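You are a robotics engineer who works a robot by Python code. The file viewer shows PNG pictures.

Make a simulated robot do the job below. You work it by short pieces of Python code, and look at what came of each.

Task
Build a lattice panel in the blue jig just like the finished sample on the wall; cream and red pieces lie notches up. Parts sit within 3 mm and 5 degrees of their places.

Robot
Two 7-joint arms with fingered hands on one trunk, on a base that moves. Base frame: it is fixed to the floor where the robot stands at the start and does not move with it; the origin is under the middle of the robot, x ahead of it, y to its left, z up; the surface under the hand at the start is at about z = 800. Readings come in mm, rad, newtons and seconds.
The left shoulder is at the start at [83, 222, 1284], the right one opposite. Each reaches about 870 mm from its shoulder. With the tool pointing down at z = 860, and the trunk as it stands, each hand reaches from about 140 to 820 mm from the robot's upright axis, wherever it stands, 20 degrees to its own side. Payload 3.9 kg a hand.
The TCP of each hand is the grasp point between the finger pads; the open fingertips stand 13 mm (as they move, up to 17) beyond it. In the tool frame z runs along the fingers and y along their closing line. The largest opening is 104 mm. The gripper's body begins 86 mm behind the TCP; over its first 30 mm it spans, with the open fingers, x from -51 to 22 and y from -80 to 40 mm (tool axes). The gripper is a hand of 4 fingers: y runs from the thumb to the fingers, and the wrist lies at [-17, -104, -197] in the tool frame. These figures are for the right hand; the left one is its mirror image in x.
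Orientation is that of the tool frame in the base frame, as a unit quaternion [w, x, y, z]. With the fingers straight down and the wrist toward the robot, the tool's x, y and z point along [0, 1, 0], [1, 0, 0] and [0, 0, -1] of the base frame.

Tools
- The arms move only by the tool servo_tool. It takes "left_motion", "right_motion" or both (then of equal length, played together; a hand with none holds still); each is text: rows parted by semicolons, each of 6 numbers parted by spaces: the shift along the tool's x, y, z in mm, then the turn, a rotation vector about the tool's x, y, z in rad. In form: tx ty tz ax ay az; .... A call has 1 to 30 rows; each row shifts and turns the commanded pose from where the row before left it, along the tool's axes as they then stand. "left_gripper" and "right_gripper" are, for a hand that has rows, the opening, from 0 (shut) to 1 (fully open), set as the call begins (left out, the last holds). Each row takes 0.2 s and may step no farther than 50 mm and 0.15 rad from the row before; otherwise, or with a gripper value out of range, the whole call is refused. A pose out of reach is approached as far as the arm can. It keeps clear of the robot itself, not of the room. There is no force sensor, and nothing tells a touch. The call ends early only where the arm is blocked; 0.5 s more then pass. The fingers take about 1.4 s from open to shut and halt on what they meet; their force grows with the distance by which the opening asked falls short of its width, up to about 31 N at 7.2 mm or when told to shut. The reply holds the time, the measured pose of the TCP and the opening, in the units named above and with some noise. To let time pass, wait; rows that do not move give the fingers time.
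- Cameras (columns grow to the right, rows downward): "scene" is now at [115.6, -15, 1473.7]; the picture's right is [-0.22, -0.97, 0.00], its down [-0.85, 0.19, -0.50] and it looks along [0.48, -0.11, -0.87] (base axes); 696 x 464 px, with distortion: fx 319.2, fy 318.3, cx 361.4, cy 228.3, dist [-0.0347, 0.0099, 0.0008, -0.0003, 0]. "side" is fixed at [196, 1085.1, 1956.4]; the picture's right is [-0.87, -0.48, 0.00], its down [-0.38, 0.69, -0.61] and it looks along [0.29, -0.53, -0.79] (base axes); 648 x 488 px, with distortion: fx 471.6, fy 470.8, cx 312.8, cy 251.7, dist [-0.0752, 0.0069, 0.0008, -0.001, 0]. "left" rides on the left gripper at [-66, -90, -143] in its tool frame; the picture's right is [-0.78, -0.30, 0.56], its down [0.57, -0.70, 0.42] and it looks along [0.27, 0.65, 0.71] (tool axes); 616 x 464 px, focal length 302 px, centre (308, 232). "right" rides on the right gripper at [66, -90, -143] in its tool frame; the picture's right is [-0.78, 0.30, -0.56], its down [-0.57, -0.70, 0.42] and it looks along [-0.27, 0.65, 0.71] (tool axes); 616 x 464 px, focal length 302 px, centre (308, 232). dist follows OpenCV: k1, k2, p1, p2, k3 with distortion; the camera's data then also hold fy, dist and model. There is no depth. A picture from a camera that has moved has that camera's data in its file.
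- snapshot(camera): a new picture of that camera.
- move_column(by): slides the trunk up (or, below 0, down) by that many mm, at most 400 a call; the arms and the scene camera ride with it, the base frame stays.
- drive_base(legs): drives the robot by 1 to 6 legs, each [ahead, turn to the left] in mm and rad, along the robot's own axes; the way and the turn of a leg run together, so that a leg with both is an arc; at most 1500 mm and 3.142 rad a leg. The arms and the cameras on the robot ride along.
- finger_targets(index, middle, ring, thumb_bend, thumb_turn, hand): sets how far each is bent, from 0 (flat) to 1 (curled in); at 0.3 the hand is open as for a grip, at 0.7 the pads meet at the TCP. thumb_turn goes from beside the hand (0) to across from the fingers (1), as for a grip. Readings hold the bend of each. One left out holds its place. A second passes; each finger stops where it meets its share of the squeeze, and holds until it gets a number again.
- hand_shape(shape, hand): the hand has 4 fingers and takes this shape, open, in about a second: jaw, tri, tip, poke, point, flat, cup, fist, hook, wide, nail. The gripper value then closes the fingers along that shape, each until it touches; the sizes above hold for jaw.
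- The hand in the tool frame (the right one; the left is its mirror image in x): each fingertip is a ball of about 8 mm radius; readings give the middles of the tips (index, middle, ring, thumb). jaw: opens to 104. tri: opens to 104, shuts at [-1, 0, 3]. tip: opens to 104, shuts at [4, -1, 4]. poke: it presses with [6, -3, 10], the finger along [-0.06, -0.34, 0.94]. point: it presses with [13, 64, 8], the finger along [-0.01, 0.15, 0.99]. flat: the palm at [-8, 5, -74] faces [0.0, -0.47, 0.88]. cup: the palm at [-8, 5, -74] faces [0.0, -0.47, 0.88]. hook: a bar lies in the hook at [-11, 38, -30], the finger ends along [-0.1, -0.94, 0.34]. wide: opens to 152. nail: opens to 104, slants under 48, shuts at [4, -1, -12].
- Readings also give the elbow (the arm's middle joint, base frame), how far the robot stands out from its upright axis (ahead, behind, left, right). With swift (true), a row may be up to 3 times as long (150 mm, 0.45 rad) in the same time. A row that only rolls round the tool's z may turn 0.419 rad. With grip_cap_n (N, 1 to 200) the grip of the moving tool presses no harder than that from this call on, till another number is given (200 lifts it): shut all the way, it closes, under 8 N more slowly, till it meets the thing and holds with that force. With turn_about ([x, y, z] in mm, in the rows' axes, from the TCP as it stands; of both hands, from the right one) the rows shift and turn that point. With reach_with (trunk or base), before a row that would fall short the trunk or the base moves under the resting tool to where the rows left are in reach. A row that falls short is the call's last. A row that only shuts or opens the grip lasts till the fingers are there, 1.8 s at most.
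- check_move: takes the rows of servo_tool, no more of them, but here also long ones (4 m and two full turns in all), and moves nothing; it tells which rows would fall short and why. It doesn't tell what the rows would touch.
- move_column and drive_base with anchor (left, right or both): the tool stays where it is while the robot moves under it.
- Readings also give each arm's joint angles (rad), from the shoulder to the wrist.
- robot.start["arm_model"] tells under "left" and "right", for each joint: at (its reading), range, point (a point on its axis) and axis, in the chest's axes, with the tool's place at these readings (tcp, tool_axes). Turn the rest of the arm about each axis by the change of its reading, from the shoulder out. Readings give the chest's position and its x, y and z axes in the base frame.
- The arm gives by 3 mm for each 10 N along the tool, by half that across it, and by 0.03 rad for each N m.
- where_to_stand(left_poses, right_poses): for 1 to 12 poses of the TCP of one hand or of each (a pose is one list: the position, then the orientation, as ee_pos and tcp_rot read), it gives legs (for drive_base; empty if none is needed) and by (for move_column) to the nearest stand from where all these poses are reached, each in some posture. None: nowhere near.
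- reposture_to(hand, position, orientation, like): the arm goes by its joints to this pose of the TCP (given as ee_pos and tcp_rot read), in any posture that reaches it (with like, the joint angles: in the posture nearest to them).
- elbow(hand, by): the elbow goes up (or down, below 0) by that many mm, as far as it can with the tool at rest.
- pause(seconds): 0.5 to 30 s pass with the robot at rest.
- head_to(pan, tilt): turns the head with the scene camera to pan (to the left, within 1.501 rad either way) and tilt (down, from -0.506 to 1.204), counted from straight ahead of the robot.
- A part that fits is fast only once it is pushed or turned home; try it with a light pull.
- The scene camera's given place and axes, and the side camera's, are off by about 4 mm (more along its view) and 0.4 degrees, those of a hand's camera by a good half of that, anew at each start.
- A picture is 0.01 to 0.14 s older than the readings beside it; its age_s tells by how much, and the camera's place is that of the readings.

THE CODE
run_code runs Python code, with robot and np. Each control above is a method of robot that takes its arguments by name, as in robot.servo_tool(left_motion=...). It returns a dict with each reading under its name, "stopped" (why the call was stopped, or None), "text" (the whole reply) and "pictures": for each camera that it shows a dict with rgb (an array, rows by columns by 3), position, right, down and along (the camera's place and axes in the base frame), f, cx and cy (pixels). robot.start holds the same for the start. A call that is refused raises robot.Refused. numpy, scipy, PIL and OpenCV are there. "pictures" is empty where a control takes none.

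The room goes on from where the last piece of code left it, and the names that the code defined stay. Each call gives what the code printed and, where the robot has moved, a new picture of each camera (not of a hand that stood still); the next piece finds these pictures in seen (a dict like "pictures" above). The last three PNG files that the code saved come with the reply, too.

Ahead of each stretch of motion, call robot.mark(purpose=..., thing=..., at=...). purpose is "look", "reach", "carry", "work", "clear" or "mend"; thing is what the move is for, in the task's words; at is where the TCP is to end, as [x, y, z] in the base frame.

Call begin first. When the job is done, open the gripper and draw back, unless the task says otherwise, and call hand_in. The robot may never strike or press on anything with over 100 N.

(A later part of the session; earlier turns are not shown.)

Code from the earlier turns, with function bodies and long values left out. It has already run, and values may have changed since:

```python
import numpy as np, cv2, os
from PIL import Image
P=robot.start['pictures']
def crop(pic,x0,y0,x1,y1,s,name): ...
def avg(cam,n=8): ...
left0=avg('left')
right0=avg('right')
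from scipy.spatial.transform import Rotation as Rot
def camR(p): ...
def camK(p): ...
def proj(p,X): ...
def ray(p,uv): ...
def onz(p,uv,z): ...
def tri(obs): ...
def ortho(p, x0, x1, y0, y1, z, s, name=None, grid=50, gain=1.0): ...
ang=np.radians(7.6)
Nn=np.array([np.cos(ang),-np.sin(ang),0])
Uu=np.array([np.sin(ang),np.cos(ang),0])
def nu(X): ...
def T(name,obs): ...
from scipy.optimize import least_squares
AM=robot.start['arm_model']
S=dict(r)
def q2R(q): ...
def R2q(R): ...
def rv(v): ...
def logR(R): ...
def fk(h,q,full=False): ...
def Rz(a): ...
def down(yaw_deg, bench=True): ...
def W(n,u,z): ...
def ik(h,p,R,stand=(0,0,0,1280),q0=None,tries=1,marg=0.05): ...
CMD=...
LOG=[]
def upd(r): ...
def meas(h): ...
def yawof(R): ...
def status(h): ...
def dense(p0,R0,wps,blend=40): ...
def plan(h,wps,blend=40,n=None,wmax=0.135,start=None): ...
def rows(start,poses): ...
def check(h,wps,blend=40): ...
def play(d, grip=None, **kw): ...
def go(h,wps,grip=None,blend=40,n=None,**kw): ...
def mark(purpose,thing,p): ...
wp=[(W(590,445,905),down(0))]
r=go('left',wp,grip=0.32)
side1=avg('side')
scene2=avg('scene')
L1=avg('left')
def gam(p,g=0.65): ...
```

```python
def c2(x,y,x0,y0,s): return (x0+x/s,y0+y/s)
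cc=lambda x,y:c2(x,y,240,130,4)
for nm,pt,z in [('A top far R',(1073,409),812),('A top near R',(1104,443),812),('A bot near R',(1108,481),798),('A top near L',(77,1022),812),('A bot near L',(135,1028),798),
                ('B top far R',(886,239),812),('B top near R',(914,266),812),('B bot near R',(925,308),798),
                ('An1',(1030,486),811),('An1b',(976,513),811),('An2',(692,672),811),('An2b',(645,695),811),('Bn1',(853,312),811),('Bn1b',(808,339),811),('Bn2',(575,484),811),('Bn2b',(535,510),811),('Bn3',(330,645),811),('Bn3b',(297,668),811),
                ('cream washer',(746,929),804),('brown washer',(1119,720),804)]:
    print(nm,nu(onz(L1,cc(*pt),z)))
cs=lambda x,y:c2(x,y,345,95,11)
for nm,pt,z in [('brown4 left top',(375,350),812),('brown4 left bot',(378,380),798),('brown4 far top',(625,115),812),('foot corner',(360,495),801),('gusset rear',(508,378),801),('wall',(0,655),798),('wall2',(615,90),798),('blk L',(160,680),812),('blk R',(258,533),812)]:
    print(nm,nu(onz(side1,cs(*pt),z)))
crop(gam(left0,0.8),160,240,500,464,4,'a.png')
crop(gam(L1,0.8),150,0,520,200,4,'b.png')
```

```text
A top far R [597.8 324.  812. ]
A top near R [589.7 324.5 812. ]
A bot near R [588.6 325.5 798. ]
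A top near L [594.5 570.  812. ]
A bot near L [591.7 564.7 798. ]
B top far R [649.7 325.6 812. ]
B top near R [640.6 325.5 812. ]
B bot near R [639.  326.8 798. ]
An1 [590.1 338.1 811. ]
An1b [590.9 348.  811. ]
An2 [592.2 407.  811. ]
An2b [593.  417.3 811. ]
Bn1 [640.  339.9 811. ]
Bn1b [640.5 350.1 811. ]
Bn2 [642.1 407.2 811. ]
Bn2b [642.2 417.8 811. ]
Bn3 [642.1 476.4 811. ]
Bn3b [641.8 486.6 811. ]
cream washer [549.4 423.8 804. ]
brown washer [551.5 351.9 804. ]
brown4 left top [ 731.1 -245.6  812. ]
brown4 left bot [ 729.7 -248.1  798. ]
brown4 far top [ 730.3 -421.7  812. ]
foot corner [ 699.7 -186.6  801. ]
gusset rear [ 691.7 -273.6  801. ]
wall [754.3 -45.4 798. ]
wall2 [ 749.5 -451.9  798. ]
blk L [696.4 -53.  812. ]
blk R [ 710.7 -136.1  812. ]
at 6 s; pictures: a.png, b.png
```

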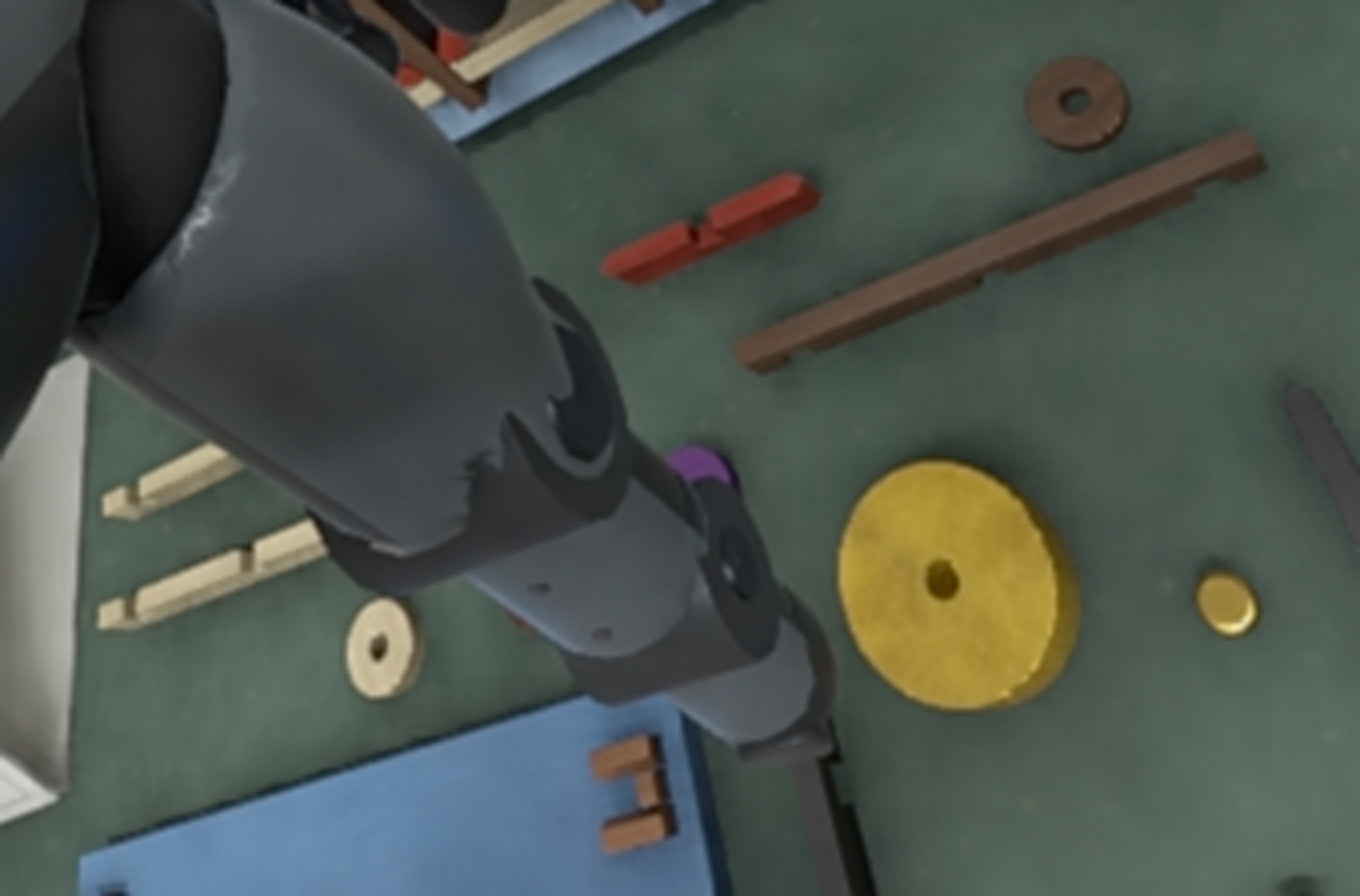

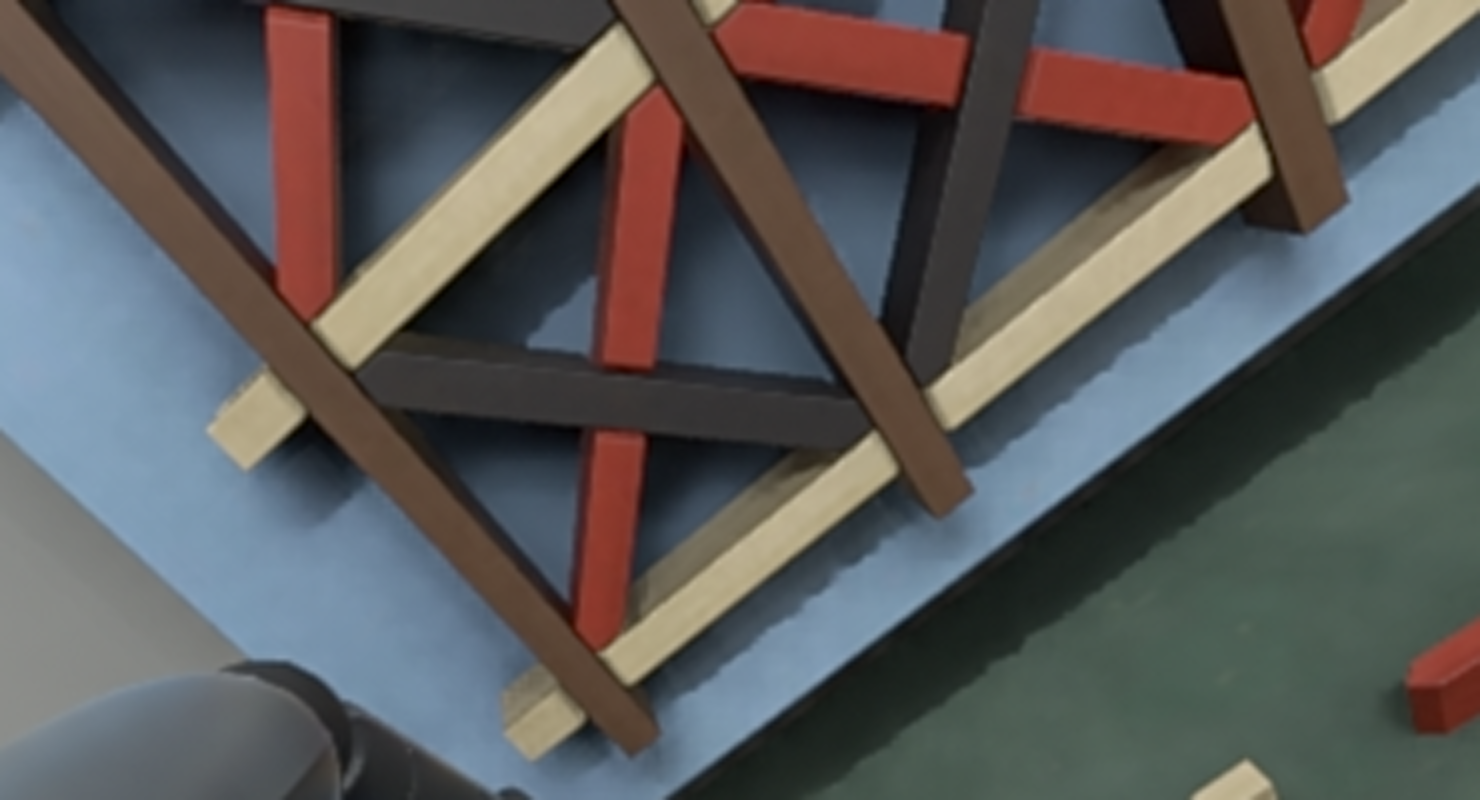

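```python
from scipy.ndimage import map_coordinates, gaussian_filter
DIM=dict(w=8.0,h=14.0,pitch=69.0,Lc=243.0,Lb=168.0,Ld=84.5,nw=9.0,ch=1.5,zt=798.0)
def bar_model(kind,D):
    w,h,nw,ch=D['w'],D['h'],D['nw'],D['ch']
    if kind=='cream': L=D['Lc']; ns=np.array([-1.5,-.5,.5,1.5])*D['pitch']; up=True
    elif kind=='brown': L=D['Lb']; ns=np.array([-1,0,1.])*D['pitch']; up=False
    else: L=D['Ld']; ns=np.array([0.]); up=(kind=='red')
    pt=kind in('red','black'); e=L/2-(w/2 if pt else 0)
    Z=(lambda z:z) if up else (lambda z:h-z)
    E=[];B=[]
    xs=[-e]+[v for x in ns for v in (x-nw/2,x+nw/2)]+[e]
    for y in(-w/2,w/2):
        E.append([(-e,y,Z(0)),(e,y,Z(0))])
        for x in(-e,e): E.append([(x,y,0),(x,y,h)])
        for i in range(0,len(xs),2):
            a=xs[i]+(ch if i>0 else 0); b=xs[i+1]-(ch if i+2<len(xs) else 0)
            E.append([(a,y,Z(h)),(b,y,Z(h))])
        for x in ns:
            E.append([(x-nw/2,y,Z(h/2)),(x+nw/2,y,Z(h/2))])
            for s in(-1,1): E.append([(x+s*nw/2,y,Z(h/2)),(x+s*nw/2,y,Z(h-ch))])
    for x in ns:
        for s in(-1,1): E.append([(x+s*(nw/2+ch/2),-w/2,Z(h-ch*0.3)),(x+s*(nw/2+ch/2),w/2,Z(h-ch*0.3))])
    for s in(-1,1):
        for z in(0,h):
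            if pt:
                for y in(-w/2,w/2): E.append([(s*e,y,z),(s*L/2,0,z)])
            else: E.append([(s*e,-w/2,z),(s*e,w/2,z)])
        if pt: E.append([(s*L/2,0,0),(s*L/2,0,h)])
    def box(x0,x1,z0,z1): B.append((np.array([(x0+x1)/2,0,(z0+z1)/2]),np.eye(3),np.array([abs(x1-x0)/2,w/2,abs(z1-z0)/2])))
    box(-e,e,Z(0),Z(h/2))
    for i in range(0,len(xs),2):
        box(xs[i],xs[i+1],Z(0),Z(h-ch)); box(xs[i]+(ch if i>0 else 0),xs[i+1]-(ch if i+2<len(xs) else 0),Z(0),Z(h))
    if pt:
        for s in(-1,1): B.append((np.array([s*e,0,h/2]),Rz(np.pi/4),np.array([w/2/2**.5,w/2/2**.5,h/2])))
    return np.array(E,float),B
def place(m,p,R): return m[0]@R.T+p,[(R@c+p,R@r,s) for c,r,s in m[1]]
def join(*ms): return np.concatenate([m[0] for m in ms]),[b for m in ms for b in m[1]]
def barR(a): # bar's long axis: angle a (deg) from the bench normal, + to the left
    return Rz(np.radians(a)-ang)
def visible(X,cam,B,eps=0.12):
    vis=np.ones(len(X),bool)
    for c,r,s in B:
        o=(X-c)@r; d=(cam-X)@r; d=np.where(np.abs(d)<1e-9,1e-9,d); s_=s-eps
        t1=(-s_-o)/d; t2=(s_-o)/d
        tn=np.minimum(t1,t2).max(1); tf=np.maximum(t1,t2).min(1)
        vis&=~((tn<tf)&(tf>0)&(tn<1))
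    return vis
def polymask(pic,polys):
    m=np.zeros(pic['rgb'].shape[:2],np.uint8)
    for p_ in polys: cv2.fillPoly(m,[np.array(p_,np.int32)],1)
    pic['mask']=m.astype(bool); return pic
def samples(pic,m,step=2.5,occ=()):
    E,B=m; a=proj(pic,E[:,0]); b=proj(pic,E[:,1]); ln=np.linalg.norm(b-a,axis=1)
    I=[];Tt=[]
    for i,l in enumerate(ln):
        if l<3.5 or l>3000: continue
        k=max(int((l-3)/step)+1,1); t=np.linspace(1.5/l,1-1.5/l,k) if k>1 else np.array([.5])
        I+= [i]*k; Tt+=list(t)
    I=np.array(I,int);Tt=np.array(Tt)
    X=E[I,0]*(1-Tt[:,None])+E[I,1]*Tt[:,None]; uv=proj(pic,X); H,W_=pic['rgb'].shape[:2]
    ok=(uv[:,0]>4)&(uv[:,0]<W_-4)&(uv[:,1]>4)&(uv[:,1]<H-4)
    I,Tt,X,uv=I[ok],Tt[ok],X[ok],uv[ok]
    ok=visible(X,pic['position'],list(B)+list(occ))
    if 'mask' in pic: ok&=~pic['mask'][uv[:,1].astype(int),uv[:,0].astype(int)]
    I,Tt,uv=I[ok],Tt[ok],uv[ok]
    tg=(b-a)[I]/ln[I,None]
    return I,Tt,uv,tg
def findedges(pic,uv,tg,Rr,thr=2.0):
    if 'g' not in pic:
        f=pic.get('f32',pic['rgb'].astype(np.float32)); pic['g']=f
    nr=np.c_[-tg[:,1],tg[:,0]]; ds=np.arange(-Rr-1,Rr+1.01,0.25)
    prof=0
    for o in(-1,0,1):
        q=uv[:,None,:]+tg[:,None,:]*o+nr[:,None,:]*ds[None,:,None]-0.5
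        prof=prof+cv2.remap(pic['g'],q[...,0].astype(np.float32),q[...,1].astype(np.float32),cv2.INTER_CUBIC)/3
    g=np.linalg.norm(prof[:,4:]-prof[:,:-4],axis=2); d=ds[2:-2]
    lm=(g[:,1:-1]>=g[:,:-2])&(g[:,1:-1]>=g[:,2:])
    sc=np.where(lm,np.sqrt(g[:,1:-1])*np.exp(-0.5*(d[1:-1]/(0.7*Rr))**2),0)
    j=sc.argmax(1)+1; k=np.arange(len(uv)); g0,g1,g2=g[k,j-1],g[k,j],g[k,j+1]
    off=d[j]+0.25*np.clip(0.5*(g0-g2)/np.minimum(g0-2*g1+g2,-1e-6),-1,1)
    wt=np.clip(g1/12,0,1)*(g1>thr)*(sc.max(1)>0)
    return uv+nr*off[:,None],nr,wt
def fit(fn,x0,prior=None,radii=(5,3,2,1.5),verbose=True,occ=(),extra=None):
    # fn(x) -> list of (pic, model)
    x=np.array(x0,float); x00=x.copy()
    for Rr in radii:
        data=[]
        for pic,m in fn(x):
            I,Tt,uv,tg=samples(pic,m,occ=occ)
            if len(I)==0: data.append(None); continue
            q,nr,wt=findedges(pic if 'src' not in pic else pic['src'],uv,tg,Rr); data.append((I,Tt,q,nr,wt))
        def res(x_):
            o=[]
            for (pic,m),d in zip(fn(x_),data):
                if d is None: continue
                I,Tt,q,nr,wt=d; E=m[0]
                e=((proj(pic,E[I,0]*(1-Tt[:,None])+E[I,1]*Tt[:,None])-q)*nr).sum(1)
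                c_=max(0.35,Rr*0.2); o.append(np.sign(e)*np.sqrt(np.log1p((e/c_)**2))*wt)
            if prior is not None: o.append((x_-x00)/np.array(prior,float))
            if extra is not None: o.append(extra(x_))
            return np.concatenate(o)
        s=least_squares(res,x,x_scale='jac',max_nfev=25,diff_step=None); x=s.x
    if verbose:
        cov=np.linalg.pinv(s.jac.T@s.jac); print('fit n',[0 if d is None else int(d[4].sum()) for d in data],'rms %.2f'%np.sqrt(np.mean(s.fun**2)),'x',np.round(x,2).tolist(),'sd',np.round(np.sqrt(np.diag(cov)),2).tolist())
    return x
def overlay(pic,ms,name,box=None,s=4,g=0.75,occ=(),pts=None,ret=False):
    H,W_=pic['rgb'].shape[:2]
    if isinstance(ms,tuple): ms=[ms]
    S_=[samples(pic,m,step=2.0,occ=occ)[2] for m in ms]
    if box is None:
        A=np.concatenate(S_); box=(max(int(A[:,0].min())-25,0),max(int(A[:,1].min())-25,0),min(int(A[:,0].max())+25,W_),min(int(A[:,1].max())+25,H))
    x0,y0,x1,y1=box; s=min(s,1500/(x1-x0),1200/(y1-y0)) ; s=max(int(s*2)/2,1)
    f=pic.get('f32',pic['rgb'].astype(np.float32))[y0:y1,x0:x1]
    im=cv2.resize(np.clip((f/255)**g*265,0,255).astype(np.uint8),None,fx=s,fy=s,interpolation=cv2.INTER_CUBIC)
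    cols=[(0,255,255),(255,0,255),(0,255,0),(255,255,0)]
    for k,uv in enumerate(S_):
        for u_,v_ in uv: cv2.circle(im,(int(((u_-x0)*s-0.5)*16),int(((v_-y0)*s-0.5)*16)),14,cols[k%4],-1,cv2.LINE_AA,4)
    if pts is not None:
        for X,rad in pts:
            u_,v_=proj(pic,X); rr=rad*pic['f']/np.linalg.norm(X-pic['position'])
            cv2.circle(im,(int((u_-x0)*s),int((v_-y0)*s)),int(rr*s),(255,255,0),1,cv2.LINE_AA)
    if name: Image.fromarray(im).save(name)
    print('overlay box',box,'scale',s)
    if ret: return im
polymask(left0,[[(0,268),(120,190),(180,163),(240,168),(300,200),(318,232),(290,250),(275,275),(320,340),(350,385),(373,425),(345,432),(300,410),(255,392),(180,325),(70,464),(0,464)]])
polymask(L1,[[(0,268),(120,190),(210,162),(285,195),(328,260),(300,292),(296,315),(340,318),(347,345),(335,365),(245,385),(180,325),(70,464),(0,464)]])
def fn(x):
    D=dict(DIM); D.update(w=x[0],h=x[1],pitch=x[2],Lc=x[3],nw=x[4]); m=bar_model('cream',D); zt=x[5]
    M=join(place(m,W(x[6],x[7],zt),barR(x[8])),place(m,W(x[9],x[10],zt),barR(x[11])))
    return [(L1,M),(left0,M)]
x=fit(fn,[8,14,69,243,9,798,596,446.5,89.3,646,447,89.3],prior=[1,2,2,5,1,5,5,5,3,5,5,3],radii=(4,3,2,2,1.5))
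overlay(L1,fn(x)[0][1],'a.png'); overlay(left0,fn(x)[0][1],'b.png',s=8)
```

```text
fit n [504, 104] rms 0.47 x [8.27, 17.56, 68.25, 241.57, 7.9, 796.73, 594.94, 445.58, 89.12, 643.06, 446.94, 90.38] sd [0.04, 0.09, 0.22, 0.7, 0.12, 0.62, 0.24, 0.22, 0.02, 0.35, 0.22, 0.03]
overlay box (235, 165, 542, 411) scale 4.0
overlay box (159, 327, 262, 422) scale 8.0
at 6 s; pictures: a.png, b.png
```

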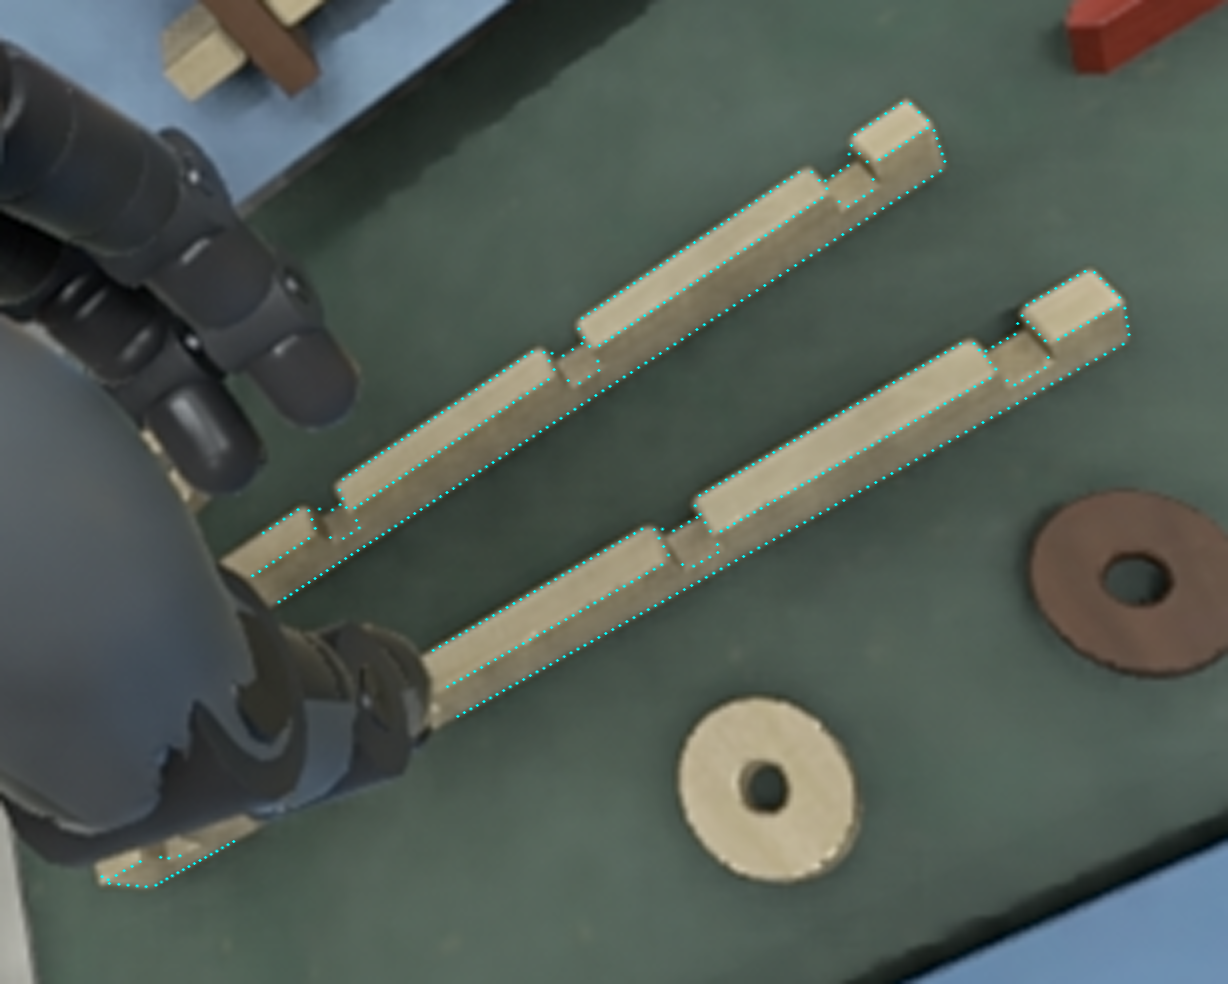

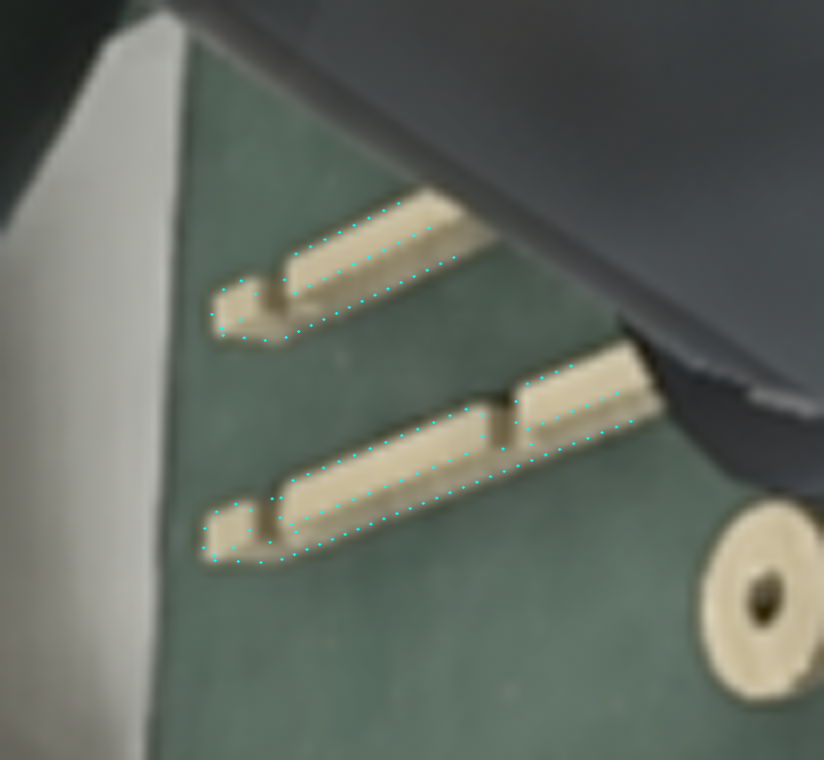

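```python
DIM.update(h=18.0,pitch=68.0,Lc=240.5,nw=8.6,Lb=166.0)
def tips(h,St=None):
    St=St or S; p=np.array(St[h+'_ee_pos']); R=q2R(St[h+'_tcp_rot']); return p+np.array(St[h+'_fingertips'])@R.T
L1['S']=dict(S); left0['S']=dict(robot.start); right0['S']=dict(robot.start)
overlay(L1,fn(x)[0][1],'a.png',box=(230,190,370,390),s=6,g=0.55,pts=[(t,8) for t in tips('left')])
overlay(left0,fn(x)[0][1],'b.png',box=(220,170,400,440),s=5,g=0.55,pts=[(t,8) for t in tips('left',robot.start)])
for pic in (L1,left0):
    p=np.array(pic['S']['left_ee_pos']);R=q2R(pic['S']['left_tcp_rot']); print(R.T@(pic['position']-p),camR(pic)@R)
```

```text
overlay box (230, 190, 370, 390) scale 6.0
overlay box (220, 170, 400, 440) scale 4.0
[ -66.4450885   -90.38774399 -144.02984396] [[-0.77559737 -0.29617462  0.557431  ]
 [ 0.57264837 -0.70166169  0.42396312]
 [ 0.26556086  0.64803663  0.71381087]]
[ -68.22980999  -90.7054741  -142.57566411] [[-0.77573649 -0.29391697  0.55843148]
 [ 0.57192212 -0.7014555   0.42528258]
 [ 0.26671707  0.64928653  0.71224224]]
at 6 s; pictures: a.png, b.png
```

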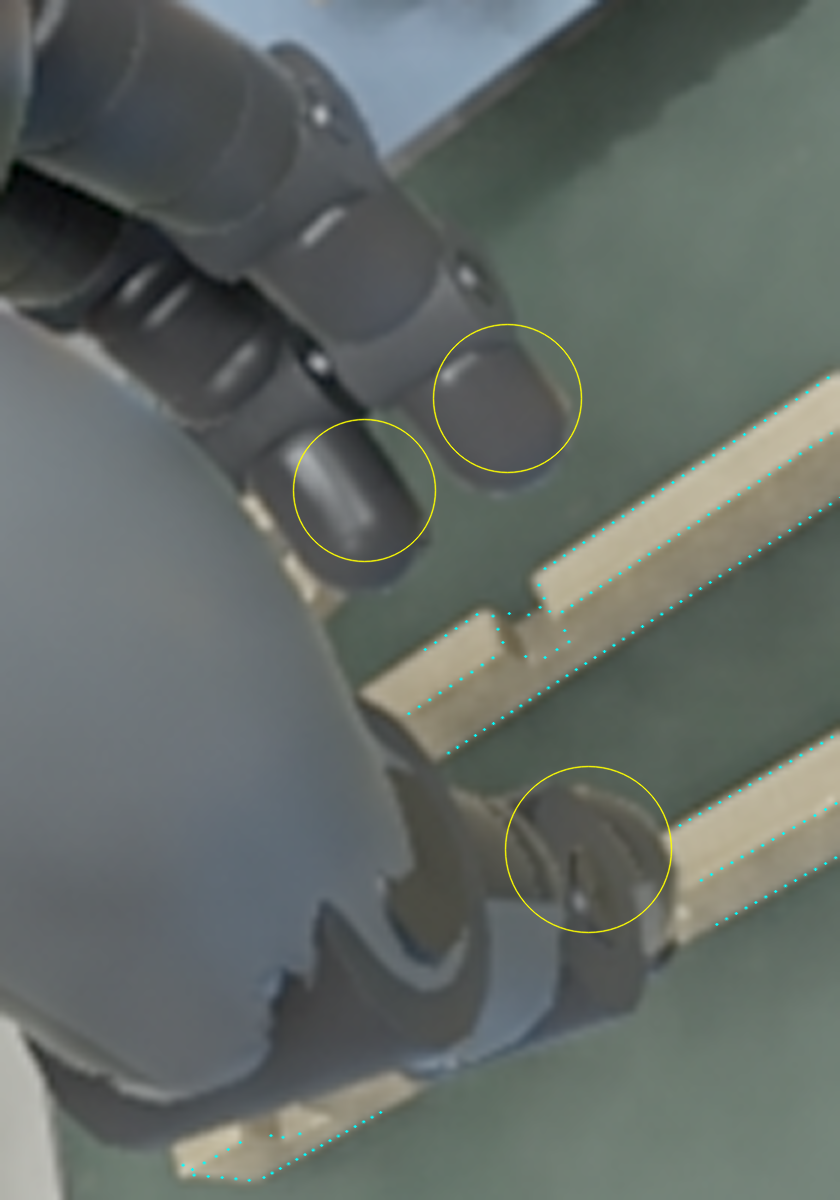

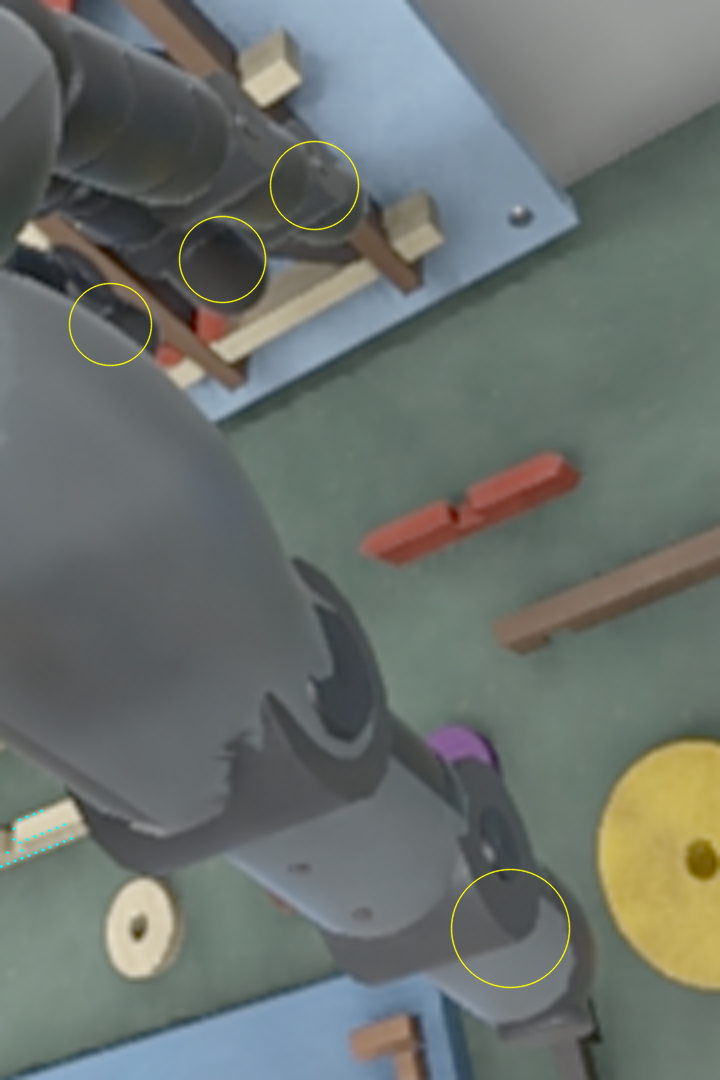

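```python
for i in range(4):
    r=robot.snapshot(camera='left'); p_=r['pictures']['left']; print(p_['position'],p_['right'],p_['along'],p_['age_s'])
print(seen['left']['position'])
for pic,St,h in ((P['left'],robot.start,'left'),(P['right'],robot.start,'right'),(right0,robot.start,'right')):
    p=np.array(St[h+'_ee_pos']);R=q2R(St[h+'_tcp_rot']); print(h,R.T@(pic['position']-p),np.round(camR(pic)@R,4).tolist())
for St in (robot.start,S):
    pf,Rf=fk('left',St['left_joint angles']); C=np.array(St['chest axes']).T
    print(C@pf+St['chest position']-St['left_ee_pos'], np.degrees(logR(C@Rf@q2R(St['left_tcp_rot']).T)))
overlay(right0,fn(x)[0][1],'b.png',box=(220,160,420,440),s=4,g=0.55,pts=[(t,8) for t in tips('right',robot.start)])
```

```text
[ 544.7  309.4 1048.8] [-0.3955 -0.7316 -0.5553] [ 0.6772  0.1762 -0.7145] 0.08
[ 544.7  309.4 1048.8] [-0.3955 -0.7316 -0.5553] [ 0.6772  0.1762 -0.7145] 0.08
[ 544.7  309.4 1048.8] [-0.3955 -0.7316 -0.5553] [ 0.6772  0.1762 -0.7145] 0.08
[ 544.7  309.4 1048.8] [-0.3955 -0.7316 -0.5553] [ 0.6772  0.1762 -0.7145] 0.08
[ 544.7  309.4 1048.8]
left [ -68.22980999  -90.7054741  -142.57566411] [[-0.7757, -0.2939, 0.5584], [0.5719, -0.7015, 0.4253], [0.2667, 0.6493, 0.7122]]
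right [  67.10708733  -89.3        -143.81073962] [[-0.7747, 0.2964, -0.5586], [-0.5733, -0.702, 0.4225], [-0.2669, 0.6475, 0.7138]]
right [  67.10708733  -89.3        -143.81073962] [[-0.7747, 0.2964, -0.5586], [-0.5733, -0.702, 0.4225], [-0.2669, 0.6475, 0.7138]]
[-0.10594757  0.51722693 -0.36911489] [ 0.04924707 -0.02496026  0.1280433 ]
[0.36428879 0.02287597 1.15452112] [-0.03064097  0.04705735 -0.06375916]
overlay box (220, 160, 420, 440) scale 4.0
at 6 s; pictures: b.png
```

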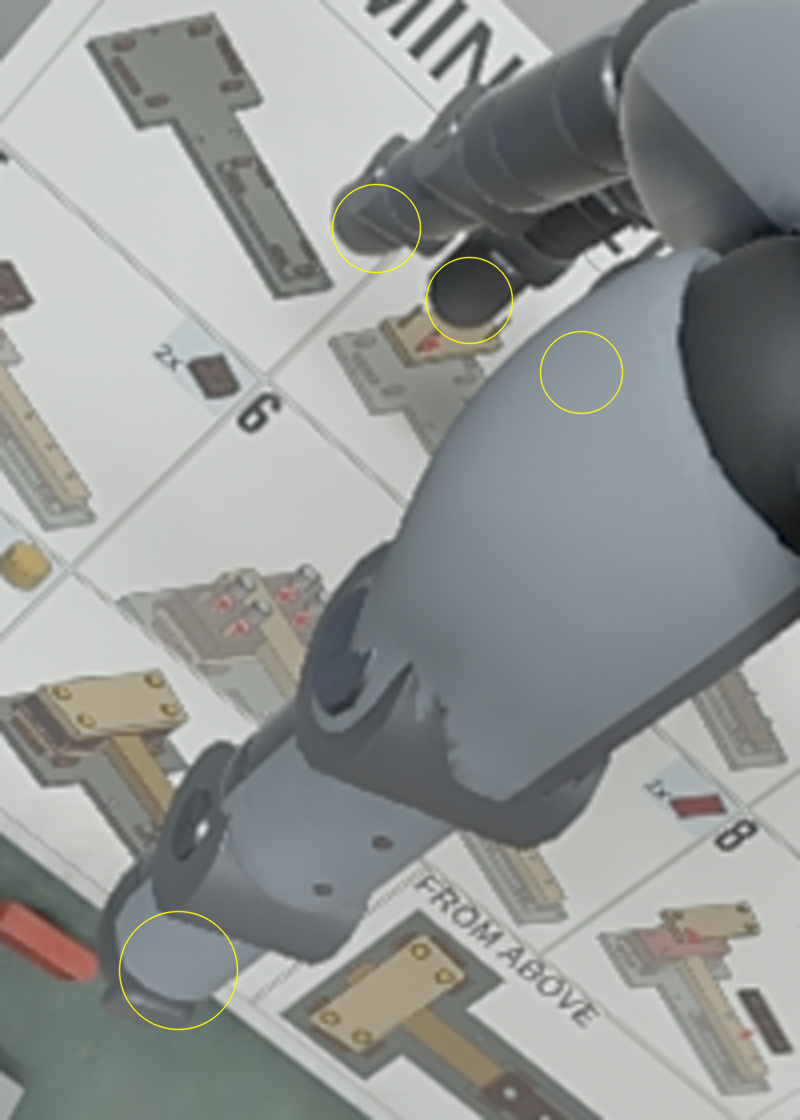

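```python
PICS={}
def shot(h,name,n=6):
    p=avg(h,n); p['S']=dict(S); p['hand']=h; PICS[name]=p; return p
for k,p_,h in (('L0',left0,'left'),('L1',L1,'left'),('R0',right0,'right')): p_['hand']=h; PICS[k]=p_
tgt=W(596.4,443.5,814)
mark('reach','cream piece',tgt)
r=go('left',[(W(596.4,443.5,850),down(-0.9),35),(tgt,down(-0.9),15)],blend=15)
L2=shot('left','L2')
p,R=meas('left'); print(R.T@(L2['position']-p))
overlay(L2,fn(x)[0][1],'a.png',box=(150,130,616,464),s=3,pts=[(t,8) for t in tips('left')])
```

```text
left t 7.5 nu [595.8 443.1 813.9] yaw -0.75 err [-0.6 -0.4 -0.1] rot [ 0.06 -0.25  0.15] gap 32.0 stopped None
   tips [[-8.9, 23.8, 4.3], [10.5, 24.9, 3.8], [29.7, -7.2, -54.0], [0.8, -26.9, 3.3]] q [0.522, 0.937, -0.866, 1.307, 0.853, -0.574, 0.407] elbow [ 159.9  455.  1133.5] chest [0.5, 0.7, 1279.4]
[ -65.74542402  -91.61151234 -141.4924734 ]
overlay box (150, 130, 616, 464) scale 3.0
at 8 s; pictures: scene, left, side, a.png
```

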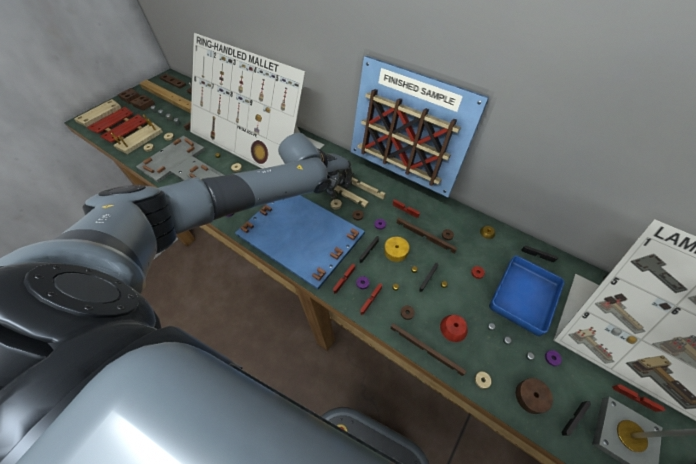

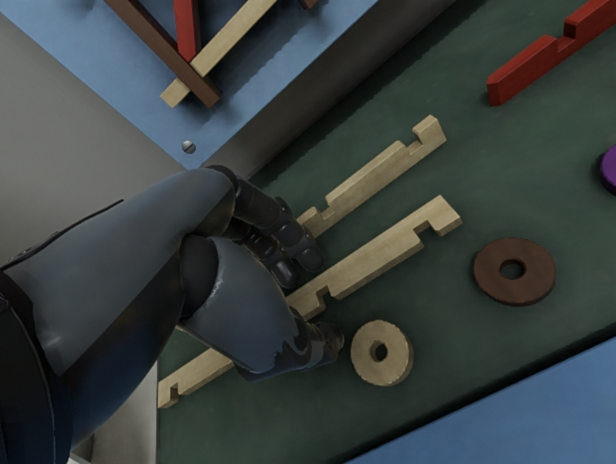

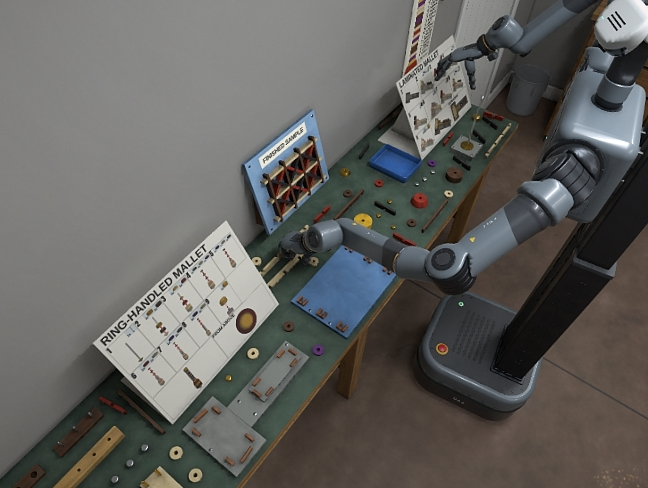

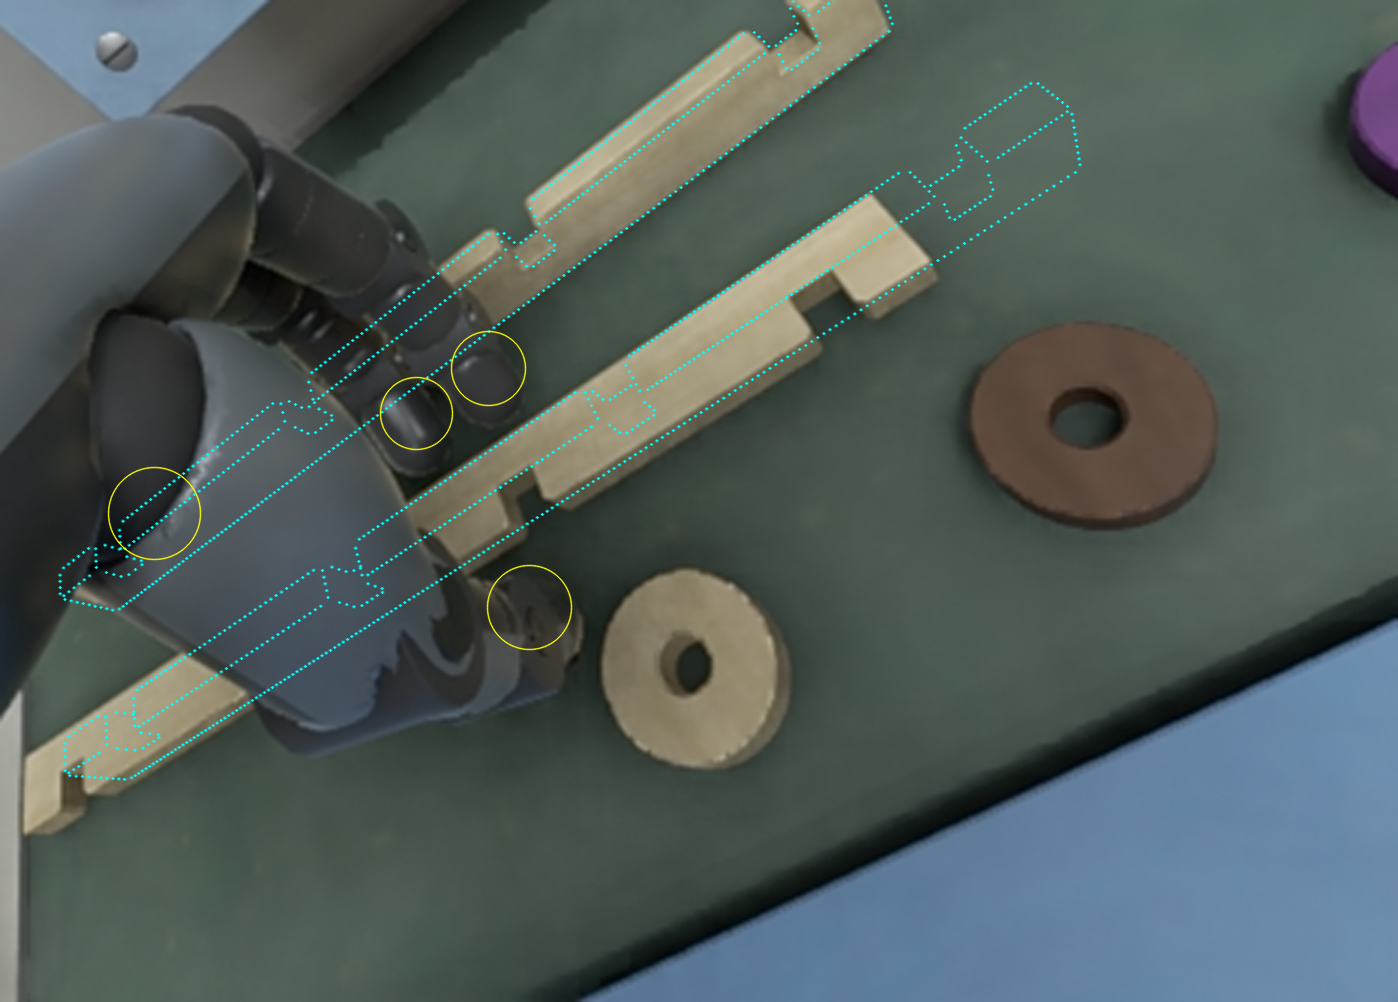

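```python
side2=avg('side'); scene3=avg('scene')
for nm,a,b in [('cream washer',cc(746,929),(380,351.5)),('brown washer',cc(1119,720),(512.5,268.5))]:
    print(nm,nu(onz(L1,a,803)),nu(onz(L2,b,803)),T(nm,[(L1,a),(L2,b)]))
crop(gam(L2,0.6),230,220,430,400,7,'a.png')
A=gam(side1)[200:310,240:350]; B=gam(side2)[200:310,240:350]
crop(np.concatenate([A,B],1),0,0,220,110,7,'b.png')
A=gam(scene2)[140:240,280:400]; B=gam(scene3)[140:240,280:400]
crop(np.concatenate([A,B],1),0,0,240,100,6,'c.png')
print(S)
```

```text
cream washer [601.  347.9 801.8] nu [549.7 424.4 801.8] [array([-0.04,  0.33]), array([ 0.08, -0.49])]
cream washer [549.6 424.  803. ] [549.1 424.1 803. ] [600.99543183 347.92694106 801.76270087]
brown washer [594.6 275.3 797.9] nu [553.  351.5 797.9] [array([-0.64,  0.01]), array([ 0.95, -0.08])]
brown washer [551.7 351.8 803. ] [551.5 352.7 803. ] [594.58988071 275.31096745 797.88432979]
{'stopped': None, 'text': 'clock: 1.8\nleft_ee_pos: [557.7, 99.9, 1033.5]\nleft_tcp_rot: [0.0, 0.708, 0.707, -0.001]\nleft_finger_gap: 103.6\nleft_shape: jaw\nleft_bend: [0.3, 0.3, 0.3, 0.3, 0.98]\nleft_fingertips: [[-11.9, 59.2, 2.7], [11.2, 59.9, 4.2], [35.7, 60.0, 0.0], [0.0, -60.4, 1.0]]\nleft_joint angles: [0.707, 0.846, -0.869, 2.131, 0.508, -1.511, 1.182]\nleft_elbow: [264.4, 398.3, 1148.8]\nright_ee_pos: [451.3, -346.9, 1084.2]\nright_tcp_rot: [-0.001, 0.707, 0.707, 0.001]\nright_finger_gap: 103.4\nright_shape: jaw\nright_bend: [0.3, 0.3, 0.3, 0.3, 0.98]\nright_fingertips: [[12.2, 59.1, 3.3], [-10.7, 60.1, 4.5], [-35.6, 58.8, 0.3], [-0.2, -60.0, 1.2]]\nright_joint angles: [0.052, 2.56, -0.618, 2.429, 0.483, -0.113, 1.852]\nright_elbow: [85.3, -396.9, 1512.3]\ntrunk travel left (down, up): [-732.0, 208.0]\nrobot x, y, heading: [-0.3, 2.8, 0.005]\nstands out: [635.0, 235.0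, 474.0, 472.0]\nchest position: [0.5, 0.6, 1279.9]\nchest axes: [[1.0, 0.0, -0.0001], [0.0, 1.0, 0.0001], [0.0001, -0.0001, 1.0]]\nhead pan, tilt: [0.949, 0.62]', 'clock': 7.5, 'left_ee_pos': [649.2, 360.4, 813.9], 'left_tcp_rot': [0.001, 0.757, 0.654, 0.002], 'left_finger_gap': 32.0, 'left_shape': 'tri', 'left_bend': [0.57, 0.57, 0.95, 0.58, 1.0], 'left_fingertips': [[-8.9, 23.8, 4.3], [10.5, 24.9, 3.8], [29.7, -7.2, -54.0], [0.8, -26.9, 3.3]], 'left_joint angles': [0.522, 0.937, -0.866, 1.307, 0.853, -0.574, 0.407], 'left_elbow': [218.7, 429.9, 1133.5], 'right_ee_pos': [451.5, -346.8, 1084.2], 'right_tcp_rot': [-0.001, 0.707, 0.707, 0.001], 'right_finger_gap': 103.4, 'right_shape': 'jaw', 'right_bend': [0.3, 0.3, 0.3, 0.3, 0.98], 'right_fingertips': [[12.2, 59.1, 3.3], [-10.7, 60.1, 4.5], [-35.6, 58.8, 0.3], [-0.2, -60.0, 1.2]], 'right_joint angles': [0.052, 2.562, -0.616, 2.428, 0.485, -0.112, 1.854], 'right_elbow': [83.2, -395.1, 1508.4], 'trunk travel left (down, up)': [-732.0, 208.0], 'robot x, y, heading': [-0.3, 2.8, 0.005], 'stands out': [714.0, 235.0, 503.0, 471.0], 'chest position': [0.5, 0.7, 1279.4], 'chest axes': [[1.0, 0.0, -0.0001], [0.0, 1.0, 0.0], [0.0001, 0.0, 1.0]], 'head pan, tilt': [0.449, 0.948], 'pictures': {}, "left joints allow a turn about the tool's z of": [0.175, -1.92]}
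at 8 s; pictures: a.png, b.png, c.png
```

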